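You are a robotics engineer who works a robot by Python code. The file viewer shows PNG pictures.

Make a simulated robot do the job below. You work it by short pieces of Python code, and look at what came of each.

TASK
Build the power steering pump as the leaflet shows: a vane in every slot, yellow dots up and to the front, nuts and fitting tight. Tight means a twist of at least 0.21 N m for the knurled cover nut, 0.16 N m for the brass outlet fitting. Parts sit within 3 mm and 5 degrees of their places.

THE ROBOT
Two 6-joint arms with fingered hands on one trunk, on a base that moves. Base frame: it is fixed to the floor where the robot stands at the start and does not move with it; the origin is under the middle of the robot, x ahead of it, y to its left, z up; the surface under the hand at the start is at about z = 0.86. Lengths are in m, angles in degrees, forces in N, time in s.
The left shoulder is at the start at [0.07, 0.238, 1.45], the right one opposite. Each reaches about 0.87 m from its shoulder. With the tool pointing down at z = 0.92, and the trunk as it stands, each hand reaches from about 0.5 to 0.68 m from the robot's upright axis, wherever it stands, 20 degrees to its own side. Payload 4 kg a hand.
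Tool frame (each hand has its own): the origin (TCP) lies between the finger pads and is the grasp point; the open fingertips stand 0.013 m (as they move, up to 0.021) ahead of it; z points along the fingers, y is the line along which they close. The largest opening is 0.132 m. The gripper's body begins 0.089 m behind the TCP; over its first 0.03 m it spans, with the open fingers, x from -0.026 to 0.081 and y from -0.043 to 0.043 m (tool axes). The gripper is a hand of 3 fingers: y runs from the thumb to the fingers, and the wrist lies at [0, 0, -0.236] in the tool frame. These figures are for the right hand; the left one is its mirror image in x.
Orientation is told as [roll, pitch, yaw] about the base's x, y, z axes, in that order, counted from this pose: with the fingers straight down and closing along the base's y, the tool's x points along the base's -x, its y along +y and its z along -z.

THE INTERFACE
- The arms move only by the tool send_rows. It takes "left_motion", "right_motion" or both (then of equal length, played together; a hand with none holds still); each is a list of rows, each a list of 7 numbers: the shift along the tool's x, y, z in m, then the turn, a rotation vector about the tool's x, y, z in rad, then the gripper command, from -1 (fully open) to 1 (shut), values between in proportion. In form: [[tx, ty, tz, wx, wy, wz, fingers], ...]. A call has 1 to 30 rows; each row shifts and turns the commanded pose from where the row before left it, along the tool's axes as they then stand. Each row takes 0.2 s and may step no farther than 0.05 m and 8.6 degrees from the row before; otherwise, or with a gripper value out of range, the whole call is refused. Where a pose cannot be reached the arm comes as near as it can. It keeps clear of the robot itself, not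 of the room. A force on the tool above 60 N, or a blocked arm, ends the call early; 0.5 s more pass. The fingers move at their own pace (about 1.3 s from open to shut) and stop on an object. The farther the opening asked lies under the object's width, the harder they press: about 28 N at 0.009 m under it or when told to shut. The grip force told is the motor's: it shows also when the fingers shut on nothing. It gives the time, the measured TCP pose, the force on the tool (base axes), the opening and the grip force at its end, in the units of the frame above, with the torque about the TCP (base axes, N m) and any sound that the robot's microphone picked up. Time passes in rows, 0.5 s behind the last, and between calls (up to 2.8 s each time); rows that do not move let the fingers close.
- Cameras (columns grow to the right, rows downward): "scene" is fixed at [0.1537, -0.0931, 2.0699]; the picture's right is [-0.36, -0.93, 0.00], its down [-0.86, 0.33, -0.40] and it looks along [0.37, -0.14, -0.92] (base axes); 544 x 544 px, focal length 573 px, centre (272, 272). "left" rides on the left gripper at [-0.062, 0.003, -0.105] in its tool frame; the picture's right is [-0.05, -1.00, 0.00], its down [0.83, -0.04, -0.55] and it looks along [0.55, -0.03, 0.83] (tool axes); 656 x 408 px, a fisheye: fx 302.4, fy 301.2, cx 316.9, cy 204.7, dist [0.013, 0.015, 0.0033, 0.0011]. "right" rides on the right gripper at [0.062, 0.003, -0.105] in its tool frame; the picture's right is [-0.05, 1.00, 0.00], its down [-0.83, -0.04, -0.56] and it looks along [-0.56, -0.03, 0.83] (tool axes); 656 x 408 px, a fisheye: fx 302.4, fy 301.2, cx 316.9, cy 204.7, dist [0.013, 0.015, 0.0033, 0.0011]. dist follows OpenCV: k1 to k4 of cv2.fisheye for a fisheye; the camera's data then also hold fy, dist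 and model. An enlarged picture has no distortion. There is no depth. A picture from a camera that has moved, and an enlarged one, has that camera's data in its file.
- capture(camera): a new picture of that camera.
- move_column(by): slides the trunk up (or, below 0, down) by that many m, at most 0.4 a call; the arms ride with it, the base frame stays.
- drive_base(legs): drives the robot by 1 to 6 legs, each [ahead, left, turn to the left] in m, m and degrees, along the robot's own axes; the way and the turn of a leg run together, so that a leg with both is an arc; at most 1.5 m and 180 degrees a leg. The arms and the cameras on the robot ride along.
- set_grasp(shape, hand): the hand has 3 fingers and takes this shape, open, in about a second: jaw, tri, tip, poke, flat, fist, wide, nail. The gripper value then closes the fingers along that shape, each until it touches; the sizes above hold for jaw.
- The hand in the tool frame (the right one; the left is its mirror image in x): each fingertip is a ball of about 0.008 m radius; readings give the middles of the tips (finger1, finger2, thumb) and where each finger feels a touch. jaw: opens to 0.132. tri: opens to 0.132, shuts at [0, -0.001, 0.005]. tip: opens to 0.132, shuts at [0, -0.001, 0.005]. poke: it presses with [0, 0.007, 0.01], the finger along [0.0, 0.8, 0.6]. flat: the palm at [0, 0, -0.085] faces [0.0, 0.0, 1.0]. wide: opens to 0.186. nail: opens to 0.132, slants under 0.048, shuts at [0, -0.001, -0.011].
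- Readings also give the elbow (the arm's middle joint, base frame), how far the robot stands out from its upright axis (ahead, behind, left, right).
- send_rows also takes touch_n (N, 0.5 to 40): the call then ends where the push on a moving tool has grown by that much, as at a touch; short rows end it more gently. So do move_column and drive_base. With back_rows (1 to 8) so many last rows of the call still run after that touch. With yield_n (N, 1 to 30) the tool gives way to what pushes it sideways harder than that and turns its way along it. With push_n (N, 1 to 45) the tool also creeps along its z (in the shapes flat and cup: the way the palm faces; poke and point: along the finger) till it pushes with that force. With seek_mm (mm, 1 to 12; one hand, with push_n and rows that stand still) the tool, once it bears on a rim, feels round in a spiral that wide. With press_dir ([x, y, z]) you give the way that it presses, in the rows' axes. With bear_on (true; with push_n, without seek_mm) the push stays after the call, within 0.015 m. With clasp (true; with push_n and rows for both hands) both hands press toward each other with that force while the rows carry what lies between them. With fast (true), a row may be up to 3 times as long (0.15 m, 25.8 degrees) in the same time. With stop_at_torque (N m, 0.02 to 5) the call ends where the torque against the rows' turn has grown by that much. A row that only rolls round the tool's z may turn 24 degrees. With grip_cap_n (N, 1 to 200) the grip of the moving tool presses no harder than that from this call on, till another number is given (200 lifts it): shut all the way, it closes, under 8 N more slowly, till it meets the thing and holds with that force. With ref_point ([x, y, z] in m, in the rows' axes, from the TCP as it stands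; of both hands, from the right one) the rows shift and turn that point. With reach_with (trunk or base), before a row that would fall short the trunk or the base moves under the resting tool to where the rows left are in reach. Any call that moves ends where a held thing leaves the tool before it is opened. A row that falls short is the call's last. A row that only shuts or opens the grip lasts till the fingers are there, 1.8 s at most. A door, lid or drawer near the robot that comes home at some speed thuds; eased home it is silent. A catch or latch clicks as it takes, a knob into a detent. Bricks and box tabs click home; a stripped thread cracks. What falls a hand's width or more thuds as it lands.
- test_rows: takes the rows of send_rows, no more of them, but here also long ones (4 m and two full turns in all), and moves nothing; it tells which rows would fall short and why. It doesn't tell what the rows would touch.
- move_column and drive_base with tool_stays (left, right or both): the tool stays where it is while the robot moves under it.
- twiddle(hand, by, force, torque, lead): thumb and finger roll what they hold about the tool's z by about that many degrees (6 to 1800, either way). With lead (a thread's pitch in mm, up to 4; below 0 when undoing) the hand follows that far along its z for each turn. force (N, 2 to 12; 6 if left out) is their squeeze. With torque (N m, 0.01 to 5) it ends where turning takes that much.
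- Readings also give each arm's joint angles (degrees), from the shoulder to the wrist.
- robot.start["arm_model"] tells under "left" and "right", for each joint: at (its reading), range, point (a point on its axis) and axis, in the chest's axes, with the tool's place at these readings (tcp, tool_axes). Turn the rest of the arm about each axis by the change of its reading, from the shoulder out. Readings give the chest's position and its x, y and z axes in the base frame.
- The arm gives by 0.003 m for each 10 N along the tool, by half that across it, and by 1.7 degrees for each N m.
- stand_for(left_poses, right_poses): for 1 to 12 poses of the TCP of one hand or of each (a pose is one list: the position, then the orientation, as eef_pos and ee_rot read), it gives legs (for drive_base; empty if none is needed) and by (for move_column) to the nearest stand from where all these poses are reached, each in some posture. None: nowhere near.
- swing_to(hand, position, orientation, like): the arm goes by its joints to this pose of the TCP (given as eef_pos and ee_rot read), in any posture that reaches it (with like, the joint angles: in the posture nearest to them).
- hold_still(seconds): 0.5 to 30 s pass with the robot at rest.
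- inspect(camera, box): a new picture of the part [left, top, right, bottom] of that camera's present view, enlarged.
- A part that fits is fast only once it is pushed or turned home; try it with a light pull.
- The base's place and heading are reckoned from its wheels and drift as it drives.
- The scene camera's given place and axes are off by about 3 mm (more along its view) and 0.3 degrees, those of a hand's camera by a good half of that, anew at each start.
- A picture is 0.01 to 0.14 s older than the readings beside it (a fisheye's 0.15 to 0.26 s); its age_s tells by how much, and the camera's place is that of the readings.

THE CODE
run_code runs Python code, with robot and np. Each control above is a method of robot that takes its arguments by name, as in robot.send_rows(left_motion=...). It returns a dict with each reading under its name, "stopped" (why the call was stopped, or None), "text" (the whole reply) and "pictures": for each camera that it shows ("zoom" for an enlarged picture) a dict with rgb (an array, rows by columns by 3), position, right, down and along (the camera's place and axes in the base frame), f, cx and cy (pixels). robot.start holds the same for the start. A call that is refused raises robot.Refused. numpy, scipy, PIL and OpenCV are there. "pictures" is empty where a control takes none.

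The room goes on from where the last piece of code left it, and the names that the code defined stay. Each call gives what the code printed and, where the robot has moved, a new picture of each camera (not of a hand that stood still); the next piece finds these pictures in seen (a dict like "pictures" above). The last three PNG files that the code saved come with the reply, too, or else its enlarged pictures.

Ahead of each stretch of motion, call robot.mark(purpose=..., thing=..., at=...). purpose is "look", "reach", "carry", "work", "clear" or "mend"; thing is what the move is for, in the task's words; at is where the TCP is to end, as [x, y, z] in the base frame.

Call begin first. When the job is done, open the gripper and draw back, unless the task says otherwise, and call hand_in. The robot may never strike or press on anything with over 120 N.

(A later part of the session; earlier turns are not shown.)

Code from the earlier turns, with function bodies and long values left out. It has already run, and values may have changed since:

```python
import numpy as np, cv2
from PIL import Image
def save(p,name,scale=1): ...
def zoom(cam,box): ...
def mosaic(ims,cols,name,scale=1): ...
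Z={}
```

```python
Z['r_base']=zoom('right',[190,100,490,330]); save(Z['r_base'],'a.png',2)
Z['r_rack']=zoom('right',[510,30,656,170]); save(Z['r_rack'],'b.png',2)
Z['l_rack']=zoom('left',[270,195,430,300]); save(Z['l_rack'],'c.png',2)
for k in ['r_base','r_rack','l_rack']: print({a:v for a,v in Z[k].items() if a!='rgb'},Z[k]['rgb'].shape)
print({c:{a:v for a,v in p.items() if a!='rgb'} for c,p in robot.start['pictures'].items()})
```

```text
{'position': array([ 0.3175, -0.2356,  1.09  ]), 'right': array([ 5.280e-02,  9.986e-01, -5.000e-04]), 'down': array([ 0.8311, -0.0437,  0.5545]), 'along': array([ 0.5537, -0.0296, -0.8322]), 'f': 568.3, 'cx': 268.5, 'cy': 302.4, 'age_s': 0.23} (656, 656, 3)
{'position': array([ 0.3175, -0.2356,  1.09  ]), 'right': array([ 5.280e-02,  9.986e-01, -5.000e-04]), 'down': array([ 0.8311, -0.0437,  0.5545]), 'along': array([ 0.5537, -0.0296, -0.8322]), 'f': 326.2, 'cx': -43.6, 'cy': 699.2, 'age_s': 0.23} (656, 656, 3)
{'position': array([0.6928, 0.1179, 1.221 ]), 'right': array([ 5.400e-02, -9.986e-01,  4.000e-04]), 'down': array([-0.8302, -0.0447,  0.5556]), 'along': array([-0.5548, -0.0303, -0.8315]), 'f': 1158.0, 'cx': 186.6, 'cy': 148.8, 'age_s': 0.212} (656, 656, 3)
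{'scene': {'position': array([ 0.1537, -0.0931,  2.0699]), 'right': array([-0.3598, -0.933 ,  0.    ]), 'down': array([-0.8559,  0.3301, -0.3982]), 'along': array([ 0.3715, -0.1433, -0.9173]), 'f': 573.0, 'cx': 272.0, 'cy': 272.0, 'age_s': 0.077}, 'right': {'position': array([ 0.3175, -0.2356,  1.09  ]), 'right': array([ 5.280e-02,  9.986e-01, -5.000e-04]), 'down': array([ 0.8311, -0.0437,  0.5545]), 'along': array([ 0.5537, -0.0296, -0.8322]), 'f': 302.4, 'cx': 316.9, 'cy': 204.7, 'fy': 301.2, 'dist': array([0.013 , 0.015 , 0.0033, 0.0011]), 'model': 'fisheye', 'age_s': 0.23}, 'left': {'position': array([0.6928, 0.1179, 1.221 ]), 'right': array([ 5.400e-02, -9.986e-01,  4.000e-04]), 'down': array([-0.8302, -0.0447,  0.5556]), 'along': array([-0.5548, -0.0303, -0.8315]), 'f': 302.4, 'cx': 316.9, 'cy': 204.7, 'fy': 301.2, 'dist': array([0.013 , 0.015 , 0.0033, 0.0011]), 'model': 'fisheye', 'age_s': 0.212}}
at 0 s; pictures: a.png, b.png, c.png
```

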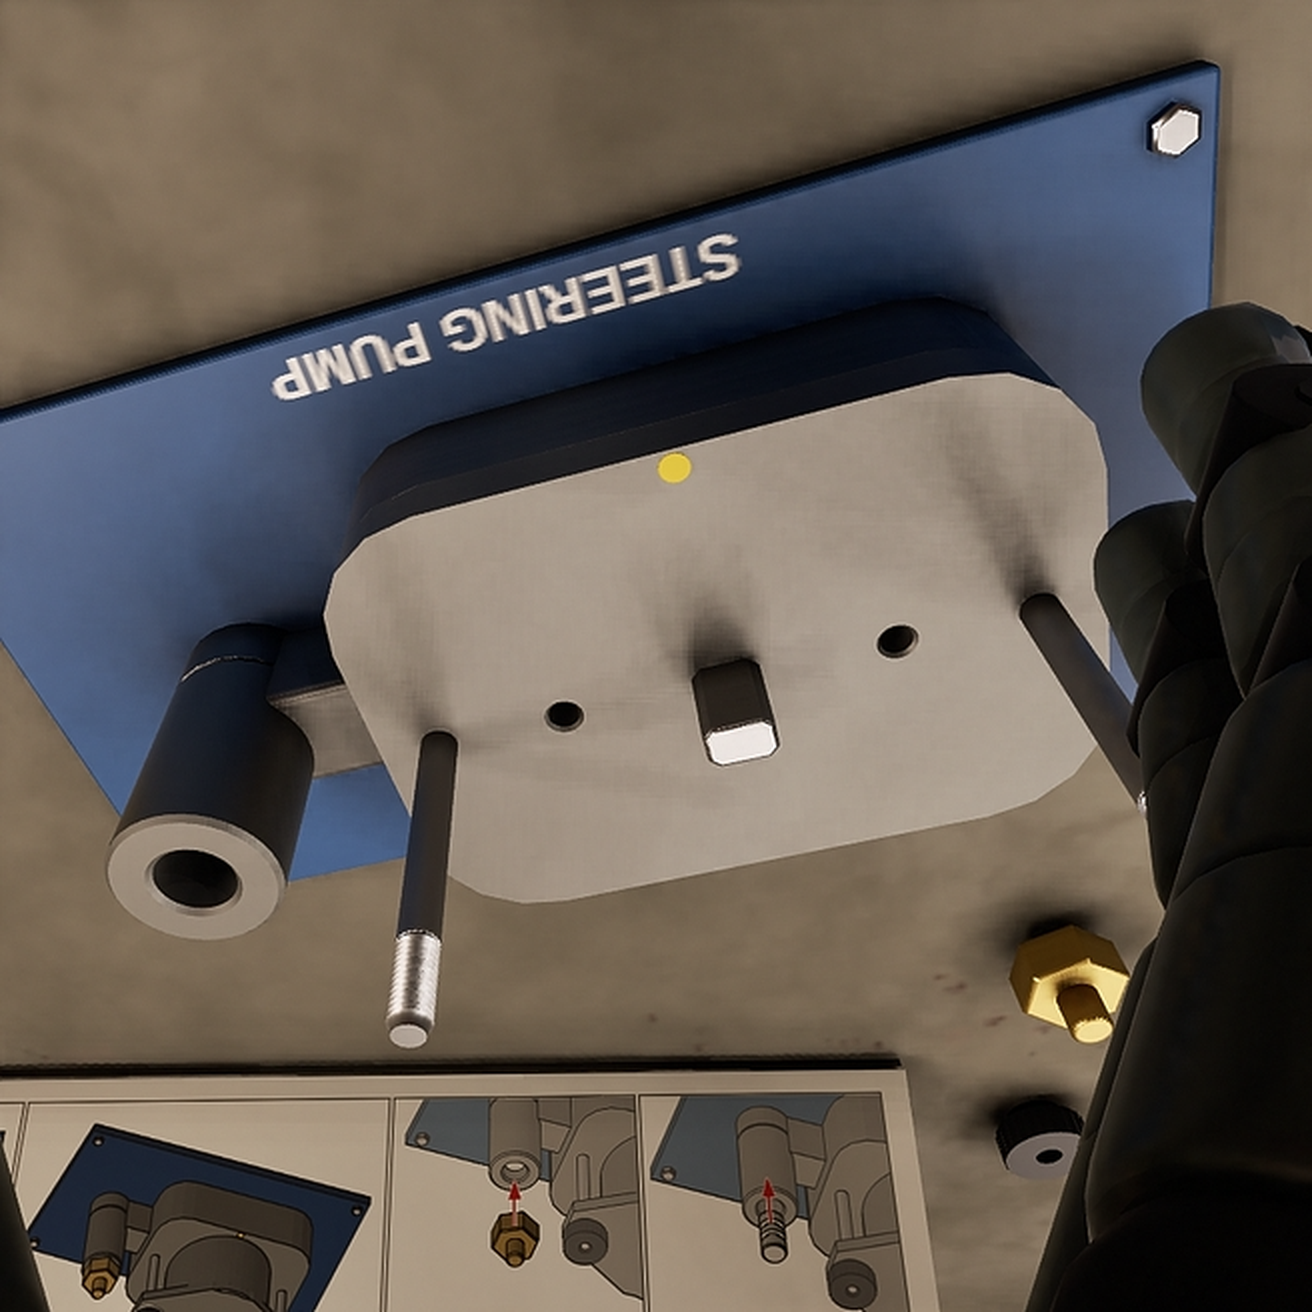

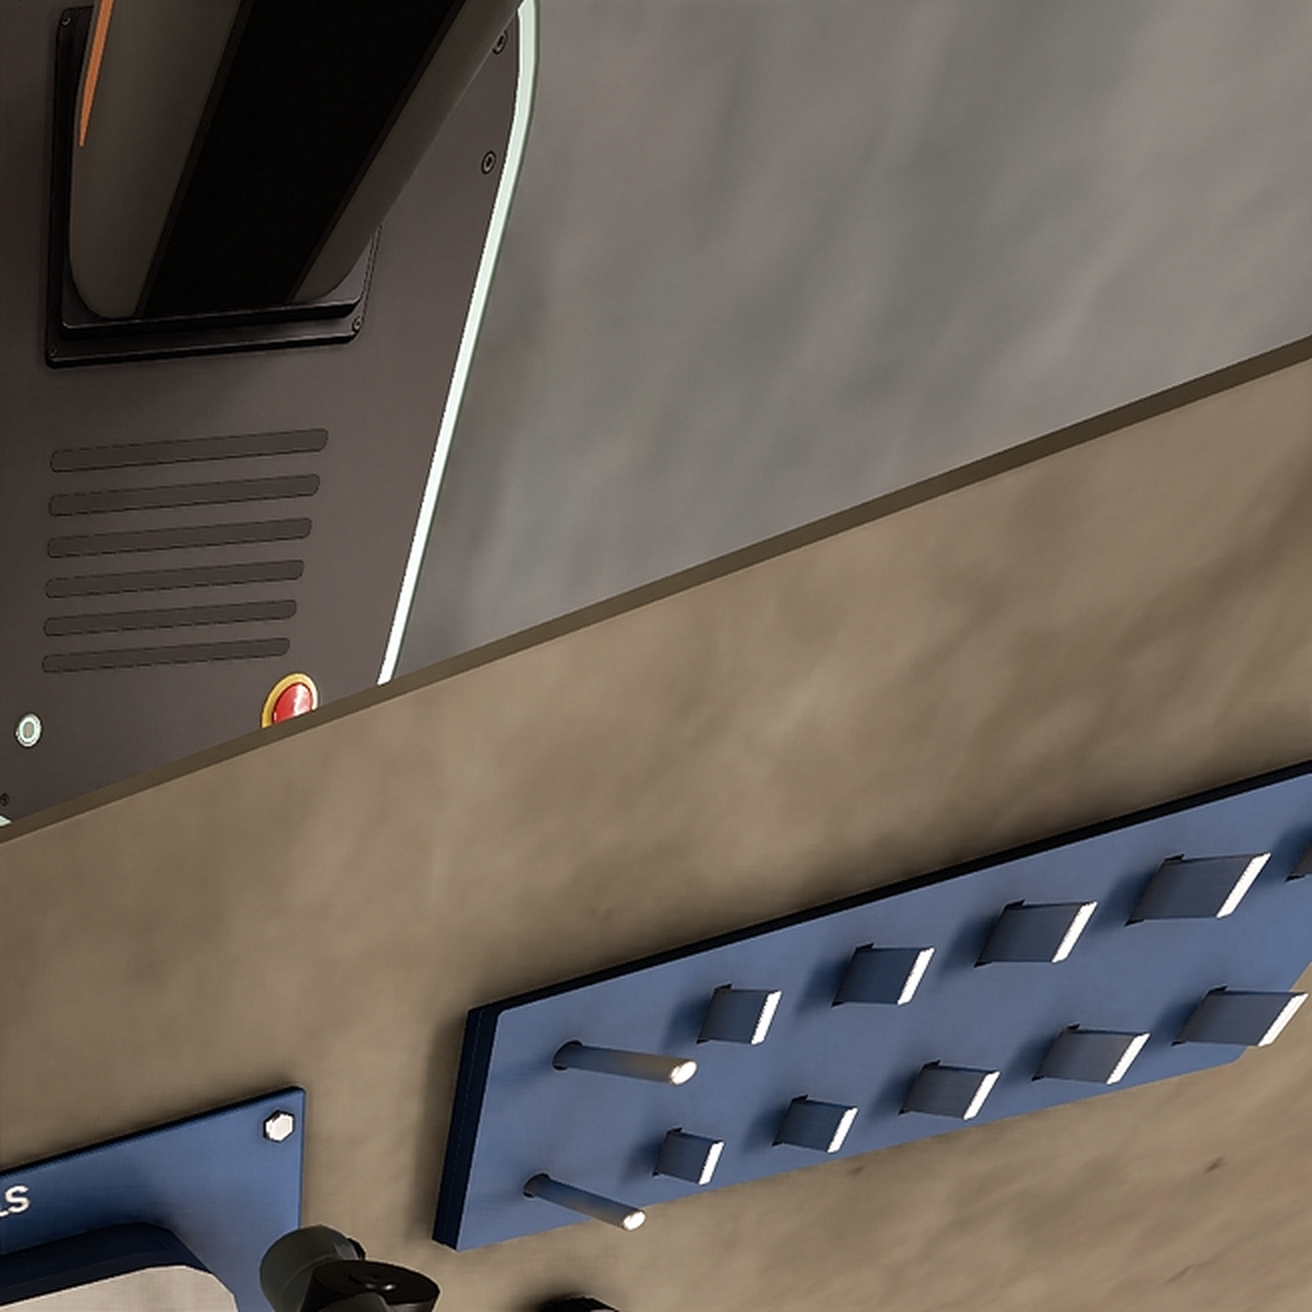

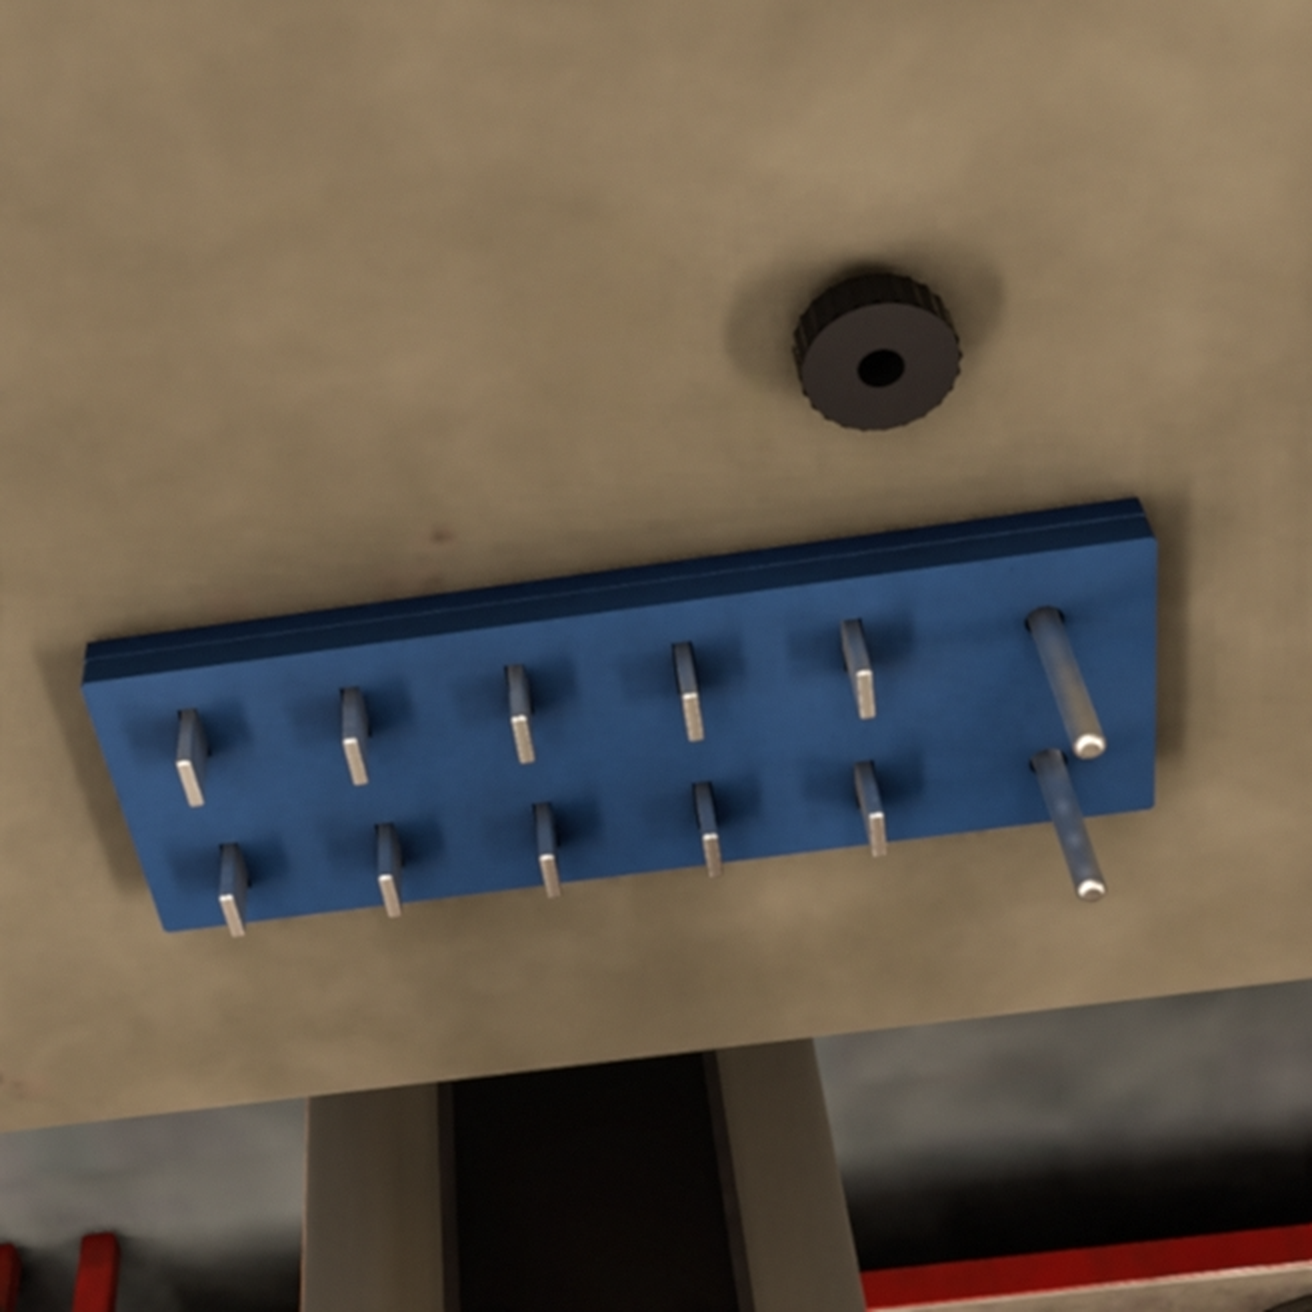

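```python
def ray(p,u,v):
    if 'dist' in p:
        K=np.array([[p['f'],0,p['cx']],[0,p['fy'],p['cy']],[0,0,1.]])
        xy=cv2.fisheye.undistortPoints(np.array([[[u,v]]],float),K,np.array(p['dist']))[0,0]
    else: xy=((u-p['cx'])/p['f'],(v-p['cy'])/p['f'])
    d=p['right']*xy[0]+p['down']*xy[1]+p['along']
    return np.array(p['position']),d/np.linalg.norm(d)
def onz(p,u,v,z):
    o,d=ray(p,u,v); return o+d*(z-o[2])/d[2]
def tri(rays):
    A=np.zeros((3,3));b=np.zeros(3)
    for o,d in rays:
        M=np.eye(3)-np.outer(d,d);A+=M;b+=M@o
    X=np.linalg.solve(A,b)
    return X,[float(np.linalg.norm(np.cross(X-o,d))) for o,d in rays]
def proj(p,X):
    X=np.asarray(X,float)-p['position']
    x,y,z=X@p['right'],X@p['down'],X@p['along']
    if 'dist' in p:
        r=np.hypot(x,y);th=np.arctan2(r,z);k=p['dist']
        td=th*(1+k[0]*th**2+k[1]*th**4+k[2]*th**6+k[3]*th**8)
        return np.stack([p['cx']+p['f']*td*x/r,p['cy']+p['fy']*td*y/r],-1)
    return np.stack([p['cx']+p['f']*x/z,p['cy']+p['f']*y/z],-1)
np.set_printoptions(precision=4,suppress=True,linewidth=160)
def zc(cam,c,h): return zoom(cam,[c[0]-h,c[1]-h,c[0]+h,c[1]+h])
Z['cover']=zc('scene',(113,302),45);Z['nf']=zc('scene',(186,296),45)
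Z['ring']=zc('scene',(385,165),45);Z['rotor']=zc('scene',(435,220),45);Z['plate']=zc('scene',(400,270),45)
Z['spool']=zc('scene',(470,245),45)
save(Z['cover'],'a.png',2)
mosaic([Z['nf']['rgb'],Z['spool']['rgb'],Z['ring']['rgb'],Z['plate']['rgb']],2,'b.png')
save(Z['rotor'],'c.png',2)
print(Z['rotor']['f'])
```

```text
3463.4
at 0 s; pictures: a.png, b.png, c.png
```

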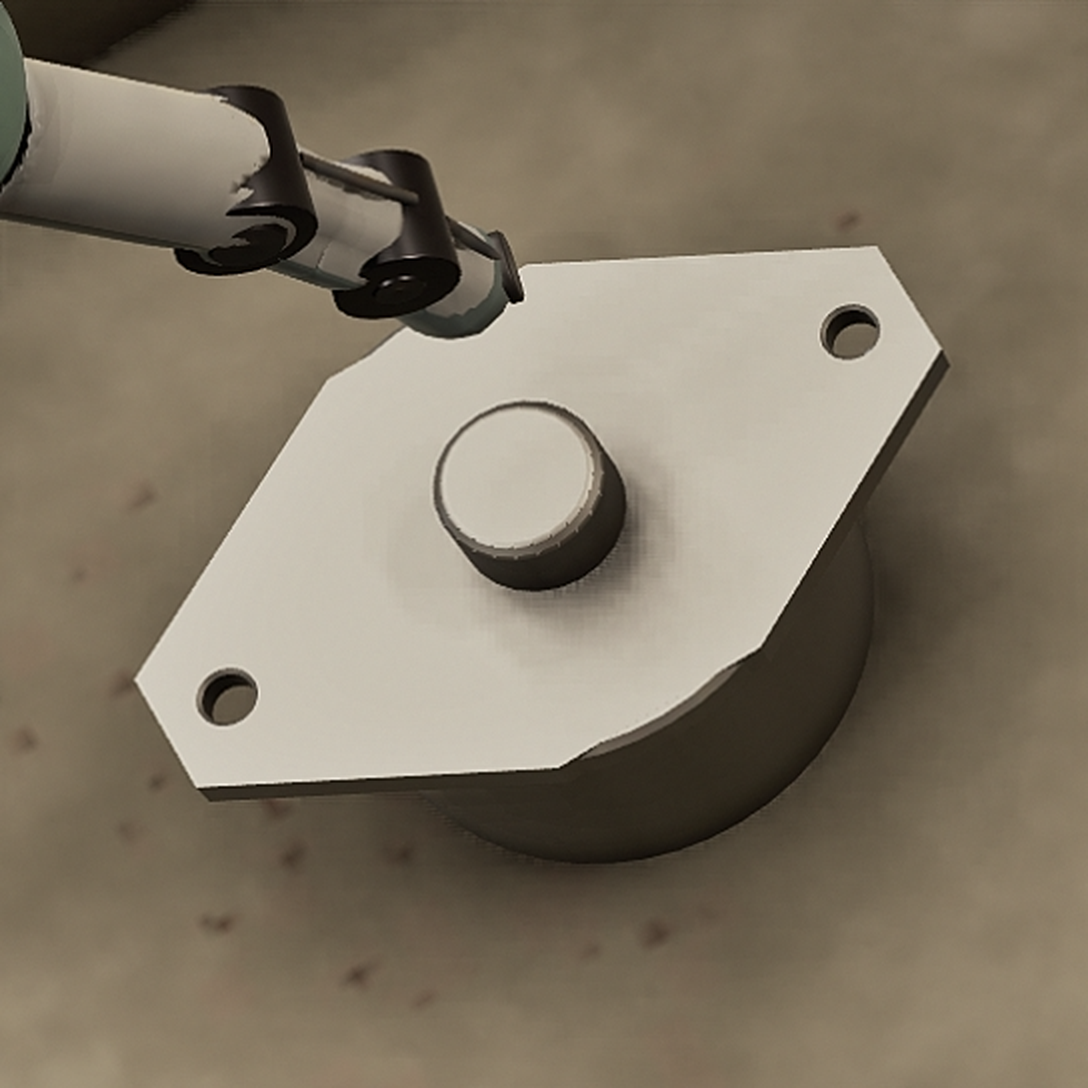

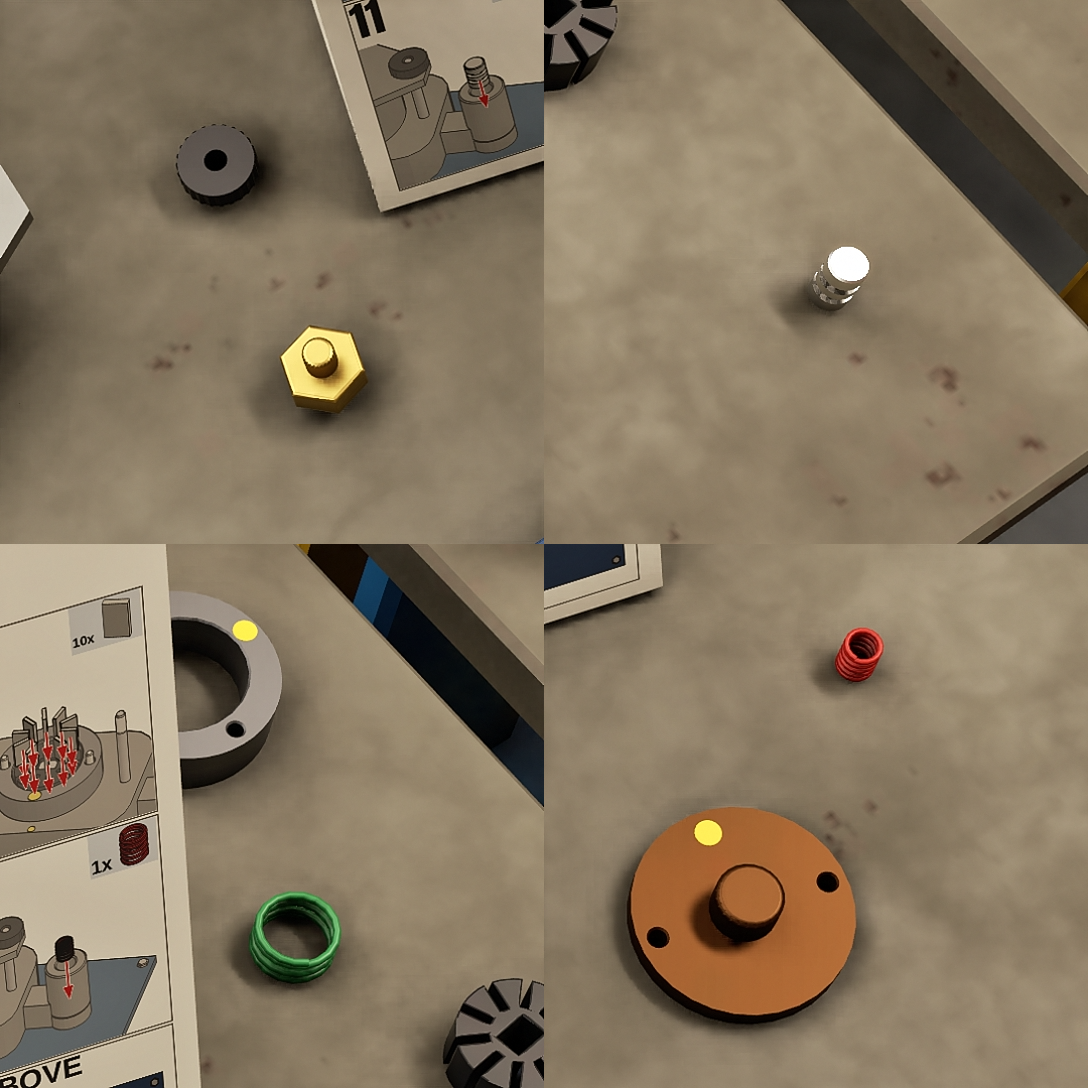

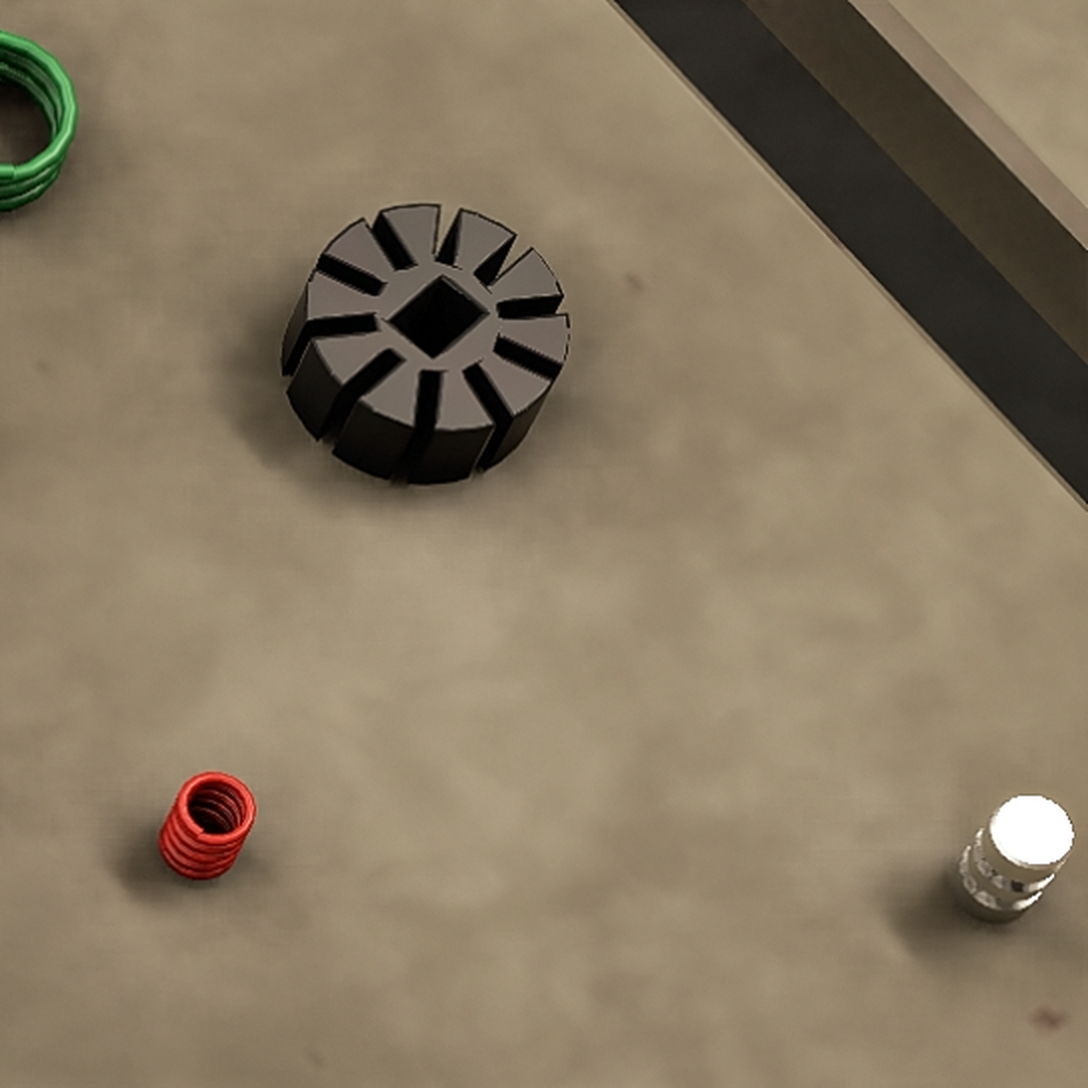

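```python
Z['l_cover']=zoom('left',[290,0,510,140]); save(Z['l_cover'],'a.png',2)
Z['l_base']=zoom('left',[435,150,650,270]); save(Z['l_base'],'b.png',2)
Z['r_parts']=zoom('right',[0,200,130,350]); save(Z['r_parts'],'c.png',2)
```

```text
at 0 s; pictures: a.png, b.png, c.png
```

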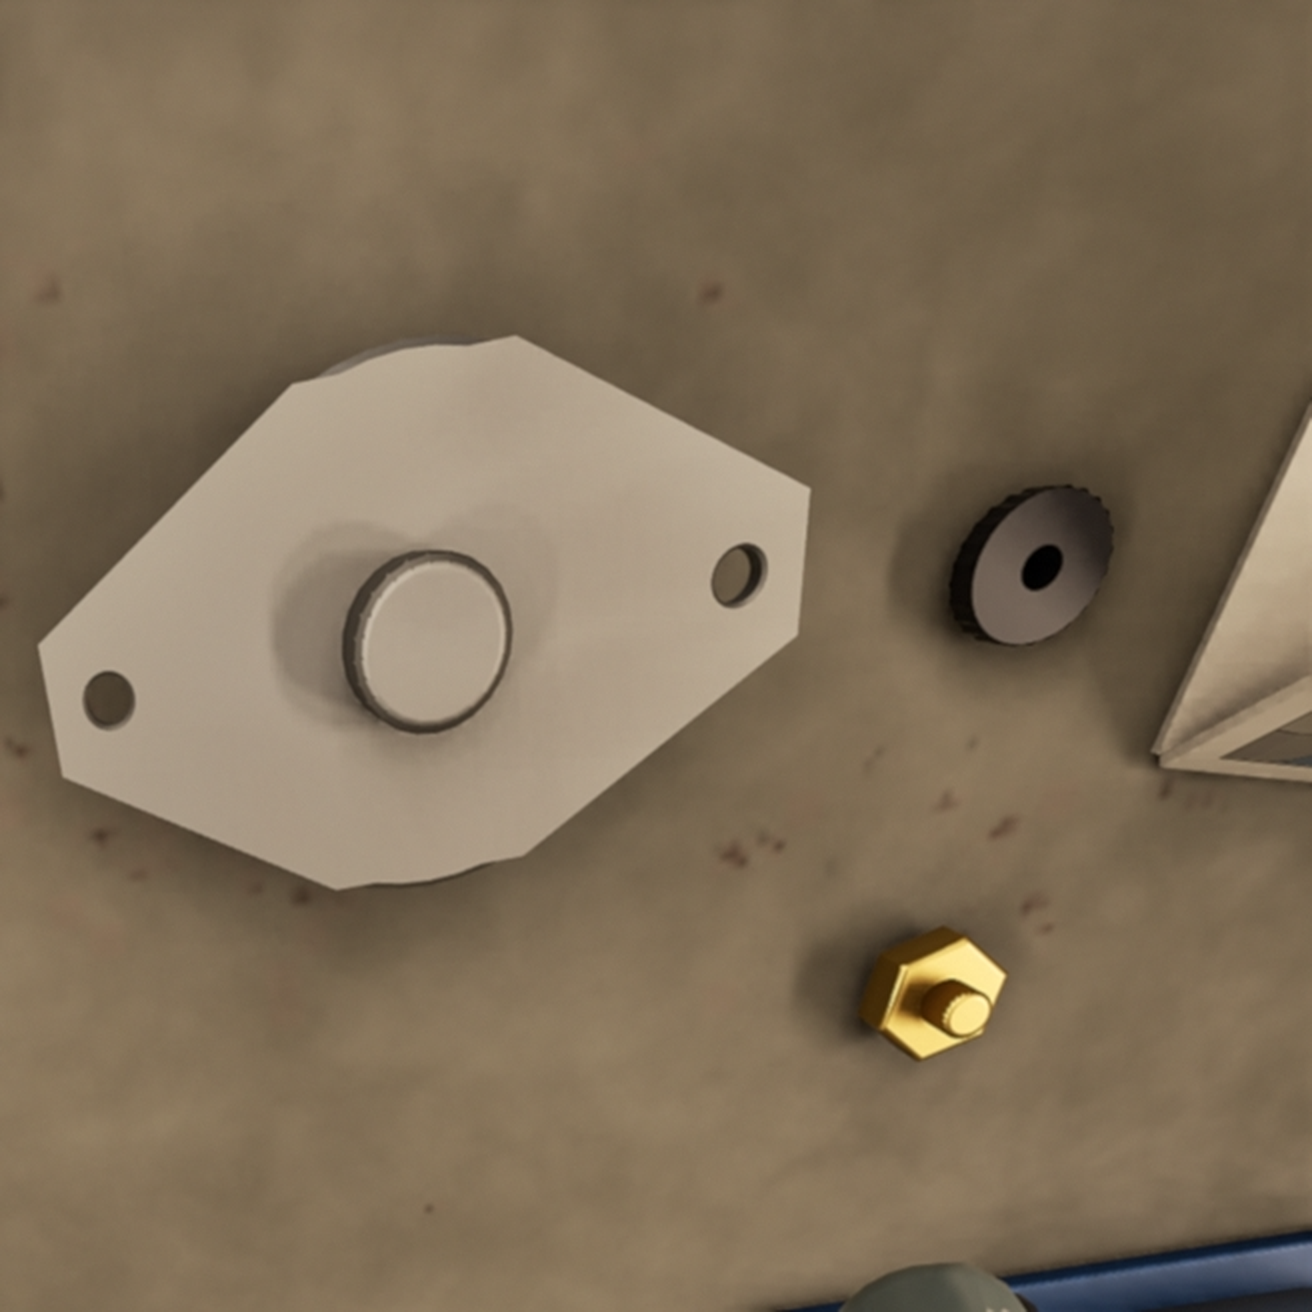

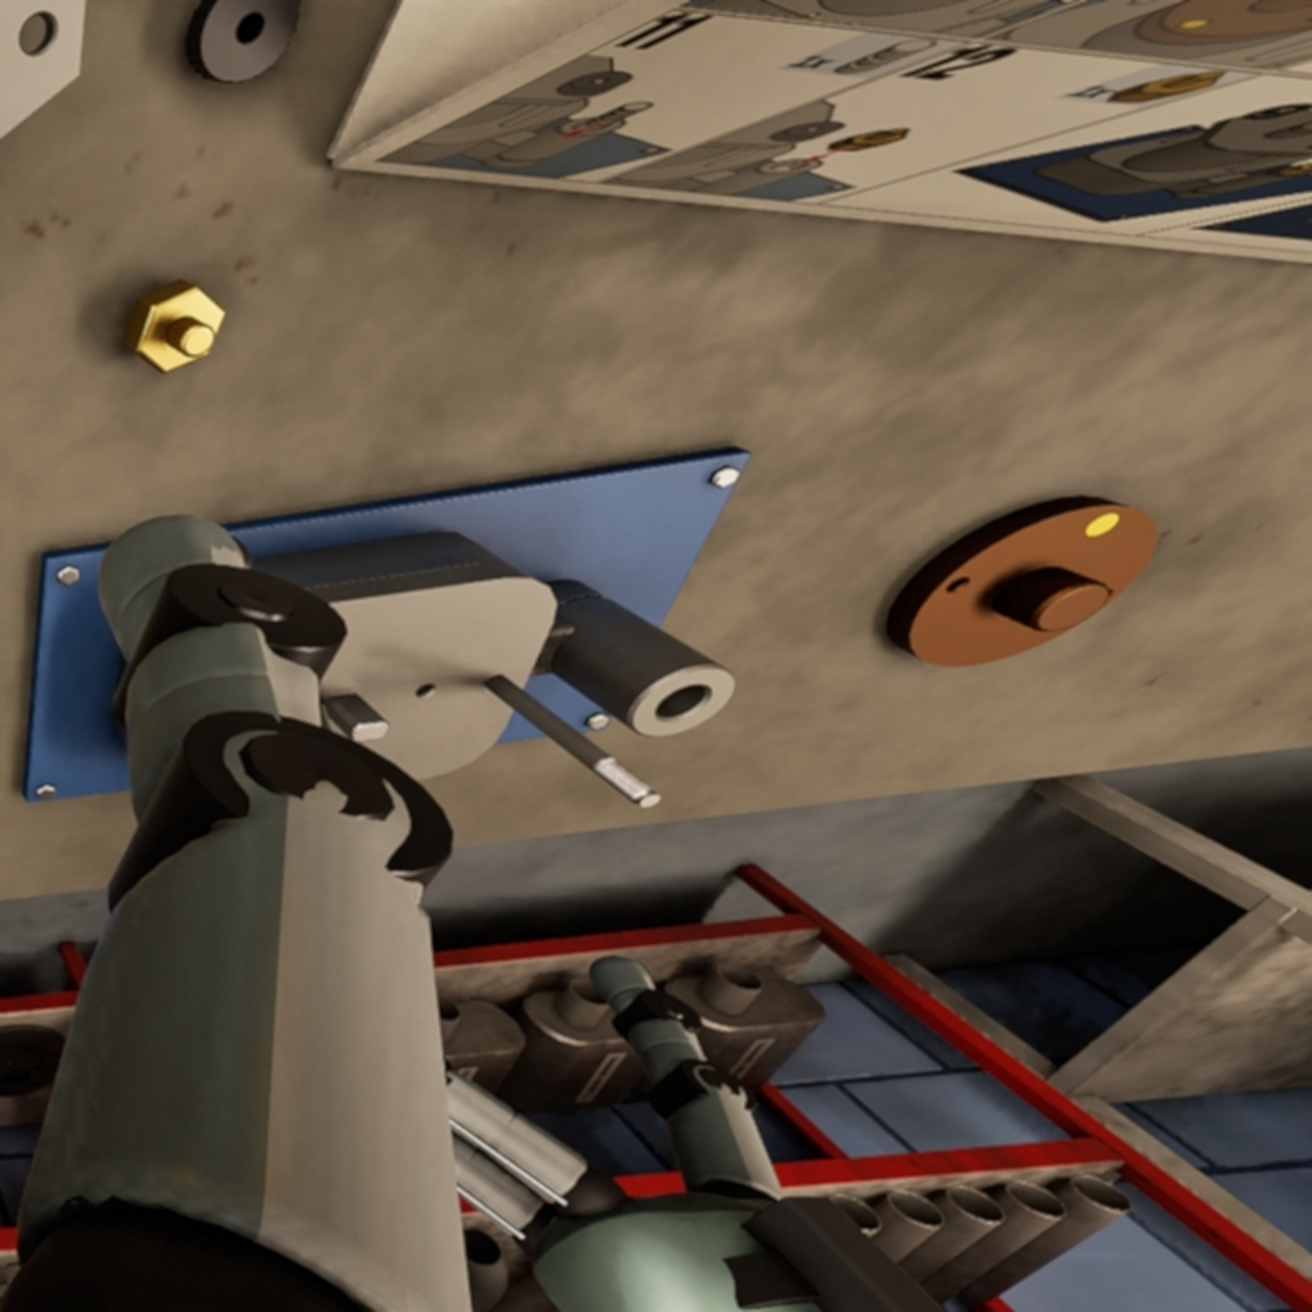

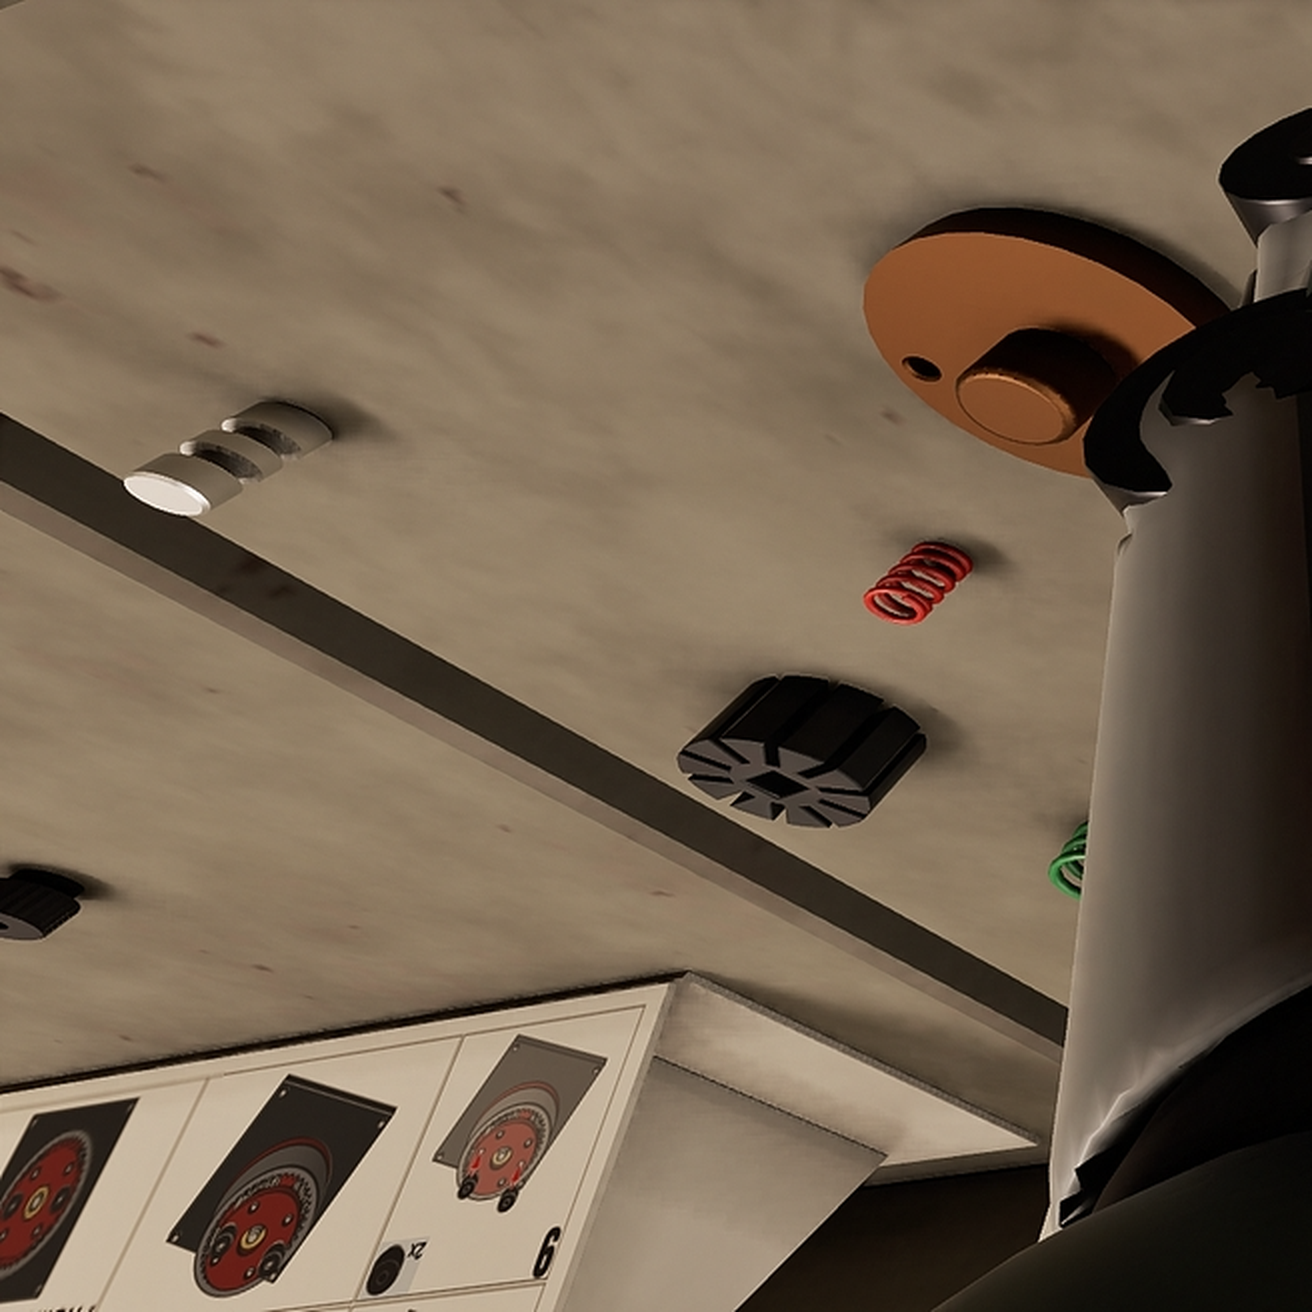

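```python
from scipy.spatial.transform import Rotation as Rot
from scipy.optimize import least_squares
OBS=[] # (picname, pointname, u, v, sigma_px)
CAMOF={}; POSEID={}
def obs(pic,cam,pose,s,d,sig=1.0,off=(0,0)):
    CAMOF[pic]=cam;POSEID[pic]=pose
    for k,(u,v) in d.items(): OBS.append((pic,k,(u-off[0])/s,(v-off[1])/s,sig))
obs('rack','scene','s',2,dict(pinA=(791,242),pinB=(886,397),V1=(656,355),V2=(521,444),V3=(388,533),V4=(252,623),V5=(115,715),W1=(750,508),W2=(615,598),W3=(480,690),W4=(343,783),W5=(205,877),nut1=(541,85),rFR=(849,151),rNR=(1027,431),rNL=(181,1014),rFL=(14,709)))
obs('r_rack','right','r0',2,dict(pinB=(683,1071),pinA=(633,1219),W1=(766,1018),W2=(916,976),W3=(1074,932),W4=(1245,885),V1=(712,1163),V2=(843,1126),V3=(981,1094),V4=(1127,1058),V5=(1283,1018),rNR=(497,1011),rFR=(457,1249),bNL=(279,1126)))
obs('l_rack','left','l0',2,dict(pinA=(1089,745),pinB=(1091,889),V1=(865,694),V2=(693,716),V3=(523,739),V4=(355,762),V5=(191,783),W1=(877,834),W2=(712,855),W3=(550,875),W4=(390,896),W5=(233,915),nut1=(881,368),rFR=(1156,538),rNR=(1154,806),rNL=(165,932),rFL=(83,684)))
obs('base','scene','s',2,dict(holeL=(348,583),shaft=(442,503),studL=(262,573),bFL=(66,581),bNL=(296,931),bFR=(740,144),bNR=(982,462)))
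obs('r_base','right','r0',2,dict(holeL=(897,641),holeR=(564,716),shaft=(741,745),studR=(408,1035),valve=(196,880),bNL=(1176,130),fit=(1093,1028),nut2=(1049,1156)))
obs('l_base','left','l0',2,dict(bFL=(68,575),bNL=(45,791),bFR=(725,477),bNR=(597,720),holeR=(426,690),shaft=(371,731),studR=(649,800),valve=(684,702),fit=(196,340),nut2=(250,28),pdot=(1102,525),pboss=(1072,606),ph1=(958,584)))
obs('l_cover','left','l0',2,dict(ch1=(109,700),ch2=(739,575),cboss=(434,641),nut2=(1042,567),fit=(965,1015)))
obs('cover','scene','s',2,dict(ch1=(227,697),ch2=(850,332),cboss=(516,476)))
obs('nf','scene','s',1,dict(nut2=(215,160),fit=(318,352)))
obs('plate','scene','s',1,dict(pdot=(708,832),ph1=(658,937),ph2=(828,882),pboss=(750,893),red=(864,645)),off=(544,544))
obs('r_parts','right','r0',2,dict(spool=(166,494),ph2=(921,368),pboss=(1012,408),red=(896,605),rotor=(775,783)))
obs('rotor','scene','s',2,dict(rotor=(438,316),red=(217,804),spool=(1032,830)))
CAL={c:np.zeros(6) for c in('scene','left','right')}
def corr(p,c):
    R=np.stack([p['right'],p['down'],p['along']],1)
    U,_,Vt=np.linalg.svd(R);R=U@Vt
    R2=R@Rot.from_rotvec(c[3:]).as_matrix()
    q=dict(p);q['position']=p['position']+R@c[:3];q['right'],q['down'],q['along']=R2.T
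    return q
P={}
def BA(extra=None,verbose=True,psig=(0.0003,0.0008)):
    global CAL,PE
    names=sorted({o[1] for o in OBS})
    names=[n for n in names if len({POSEID[o[0]] for o in OBS if o[1]==n})>=2]
    ob=[o for o in OBS if o[1] in names]
    poses=sorted({POSEID[o[0]] for o in ob}-{'s'})
    X0=[tri([ray(corr(Z[o[0]],CAL[CAMOF[o[0]]]),o[2],o[3]) for o in ob if o[1]==n])[0] for n in names]
    cams=['scene','left','right']
    x0=np.concatenate([CAL[c] for c in cams]+[np.zeros(6)]*len(poses)+X0)
    pics=sorted({o[0] for o in ob})
    grp={pc:([names.index(o[1]) for o in ob if o[0]==pc],np.array([o[2:4] for o in ob if o[0]==pc]),np.array([o[4] for o in ob if o[0]==pc])) for pc in pics}
    n0=18+6*len(poses)
    def res(x,split=False):
        X=x[n0:].reshape(-1,3);out=[]
        for pc in pics:
            c=x[6*cams.index(CAMOF[pc]):][:6].copy()
            if POSEID[pc]!='s': c=c+x[18+6*poses.index(POSEID[pc]):][:6]
            i,uv,s=grp[pc]
            out.append(((proj(corr(Z[pc],c),X[i])-uv)/s[:,None]).ravel())
        if split: return out
        out.append(x[:6]/np.array([.003,.003,.006,.004,.004,.004]))
        out.append(x[6:18]/np.tile([.0015,.0015,.002,.0025,.0025,.0025],2))
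        out.append(x[18:n0]/np.tile([psig[0]]*3+[psig[1]]*3,len(poses)))
        if extra: out.append(np.array(extra(dict(zip(names,X)))))
        return np.concatenate(out)
    s=least_squares(res,x0,x_scale=0.001,loss='soft_l1',f_scale=2)
    for k,c in enumerate(cams): CAL[c]=s.x[6*k:6*k+6]
    PE={p:s.x[18+6*k:24+6*k] for k,p in enumerate(poses)}
    P.update(dict(zip(names,s.x[n0:].reshape(-1,3))))
    cov=np.linalg.inv(s.jac.T@s.jac); sd=np.sqrt(np.diag(cov))
    if verbose:
        for k,c in enumerate(cams): print(c,CAL[c]*1000,'sd',sd[6*k:6*k+6]*1000)
        for pc,r_ in zip(pics,res(s.x,True)):
            e=np.linalg.norm(r_.reshape(-1,2),axis=1); print(pc,'rms %.2f'%np.sqrt((e**2).mean()),[(names[i],round(v,1)) for i,v in zip(grp[pc][0],e) if v>2.2])
    return s,dict(zip(names,sd[n0:].reshape(-1,3)))
def flat(D):
    o=[]
    for g in (['V1','V2','V3','V4','V5','W1','W2','W3','W4','W5'],['bFL','bNL','bFR','bNR'],['holeL','holeR'],['ch1','ch2'],['nut1','nut2'],['ph1','ph2','pdot'],['studL','studR']):
        g=[n for n in g if n in D]
        if len(g)<2: continue
        z=np.array([D[n][2] for n in g]); o+=list((z-z.mean())/0.0002)
    return o
s,SD=BA(flat)
for k,v in P.items(): print(k,v,SD[k]*1000)
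```

```text
scene [ 1.6568  0.2957  0.8955 -1.7778  5.0561 -1.1363] sd [2.4602 2.3405 3.7221 1.9827 2.1109 1.6794]
left [-0.6004 -0.1857  0.8103  0.4587  0.1775  1.976 ] sd [1.2785 1.3098 1.4775 1.9544 1.5492 1.7579]
right [-0.2105  0.5879 -0.5066 -1.3355  1.1959 -0.0957] sd [1.2622 1.3274 1.3832 1.8589 1.649  1.6341]
base rms 0.38 []
cover rms 0.21 []
l_base rms 0.46 []
l_cover rms 0.29 []
l_rack rms 0.40 []
nf rms 0.53 []
plate rms 0.45 []
r_base rms 0.38 []
r_parts rms 0.42 []
r_rack rms 0.55 []
rack rms 0.48 []
rotor rms 0.32 []
V1 [0.381  0.0048 0.8856] [1.3392 1.233  1.7154]
V2 [0.3731 0.038  0.8855] [1.3546 1.2693 1.7167]
V3 [0.3655 0.0709 0.8855] [1.3623 1.3139 1.7168]
V4 [0.3579 0.1039 0.8856] [1.3792 1.3723 1.7182]
V5 [0.35   0.1368 0.8856] [1.3975 1.4387 1.7195]
W1 [ 0.3422 -0.0044  0.8855] [1.3804 1.2358 1.7166]
W2 [0.3345 0.0288 0.8856] [1.3919 1.2668 1.7167]
W3 [0.3268 0.0618 0.8856] [1.4067 1.3122 1.7172]
W4 [0.3189 0.0949 0.8856] [1.4252 1.369  1.7184]
W5 [0.3113 0.1276 0.8856] [1.4672 1.4307 1.7214]
bFL [ 0.4956 -0.0905  0.868 ] [1.395  1.2839 1.8415]
bFR [ 0.5557 -0.3458  0.868 ] [1.5063 1.7223 1.8416]
bNL [ 0.3674 -0.1205  0.868 ] [1.3555 1.2489 1.8359]
bNR [ 0.4274 -0.3759  0.868 ] [1.4961 1.7746 1.8445]
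cboss [0.6794 0.0621 0.9321] [1.4815 1.299  1.8502]
ch1 [0.665  0.1225 0.9149] [1.4807 1.3987 1.7941]
ch2 [0.6926 0.0015 0.9149] [1.5104 1.263  1.7892]
fit [ 0.605  -0.0925  0.8892] [1.3819 1.2193 1.7496]
holeL [ 0.4532 -0.1708  0.9064] [1.3734 1.2607 1.782 ]
holeR [ 0.469  -0.238   0.9064] [1.4144 1.3614 1.771 ]
nut1 [0.4505 0.0118 0.8733] [1.3396 1.2414 1.7838]
nut2 [ 0.6976 -0.0805  0.8733] [1.5565 1.2709 1.787 ]
pboss [ 0.5104 -0.5208  0.8823] [1.5458 2.1728 1.9547]
pdot [ 0.543  -0.5217  0.8682] [1.5865 2.1875 1.9762]
ph1 [ 0.5112 -0.4859  0.8682] [1.5328 2.0574 1.9757]
ph2 [ 0.5084 -0.555   0.8682] [1.5916 2.3099 1.9738]
pinA [ 0.3895 -0.0322  0.9063] [1.3204 1.195  1.6866]
pinB [ 0.3506 -0.0412  0.9063] [1.3582 1.2008 1.6958]
rFL [0.3619 0.16   0.8708] [1.4314 1.4867 1.854 ]
rFR [ 0.4114 -0.0493  0.8713] [1.3296 1.2107 1.7936]
rNL [0.2884 0.1428 0.871 ] [1.5194 1.4782 1.8879]
rNR [ 0.3381 -0.0668  0.8707] [1.3948 1.2216 1.8137]
red [ 0.5907 -0.6096  0.8745] [1.7372 2.5308 2.1009]
rotor [ 0.6701 -0.6968  0.8794] [1.9915 2.9288 2.1824]
shaft [ 0.4612 -0.2045  0.9264] [1.3508 1.2743 1.7166]
spool [ 0.5266 -0.7486  0.8839] [1.7882 3.061  2.0925]
studR [ 0.4752 -0.2646  0.9774] [1.4085 1.3643 1.5823]
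valve [ 0.4867 -0.3132  0.932 ] [1.4573 1.5297 1.742 ]
at 0 s; pictures: none, as the robot has not moved
```

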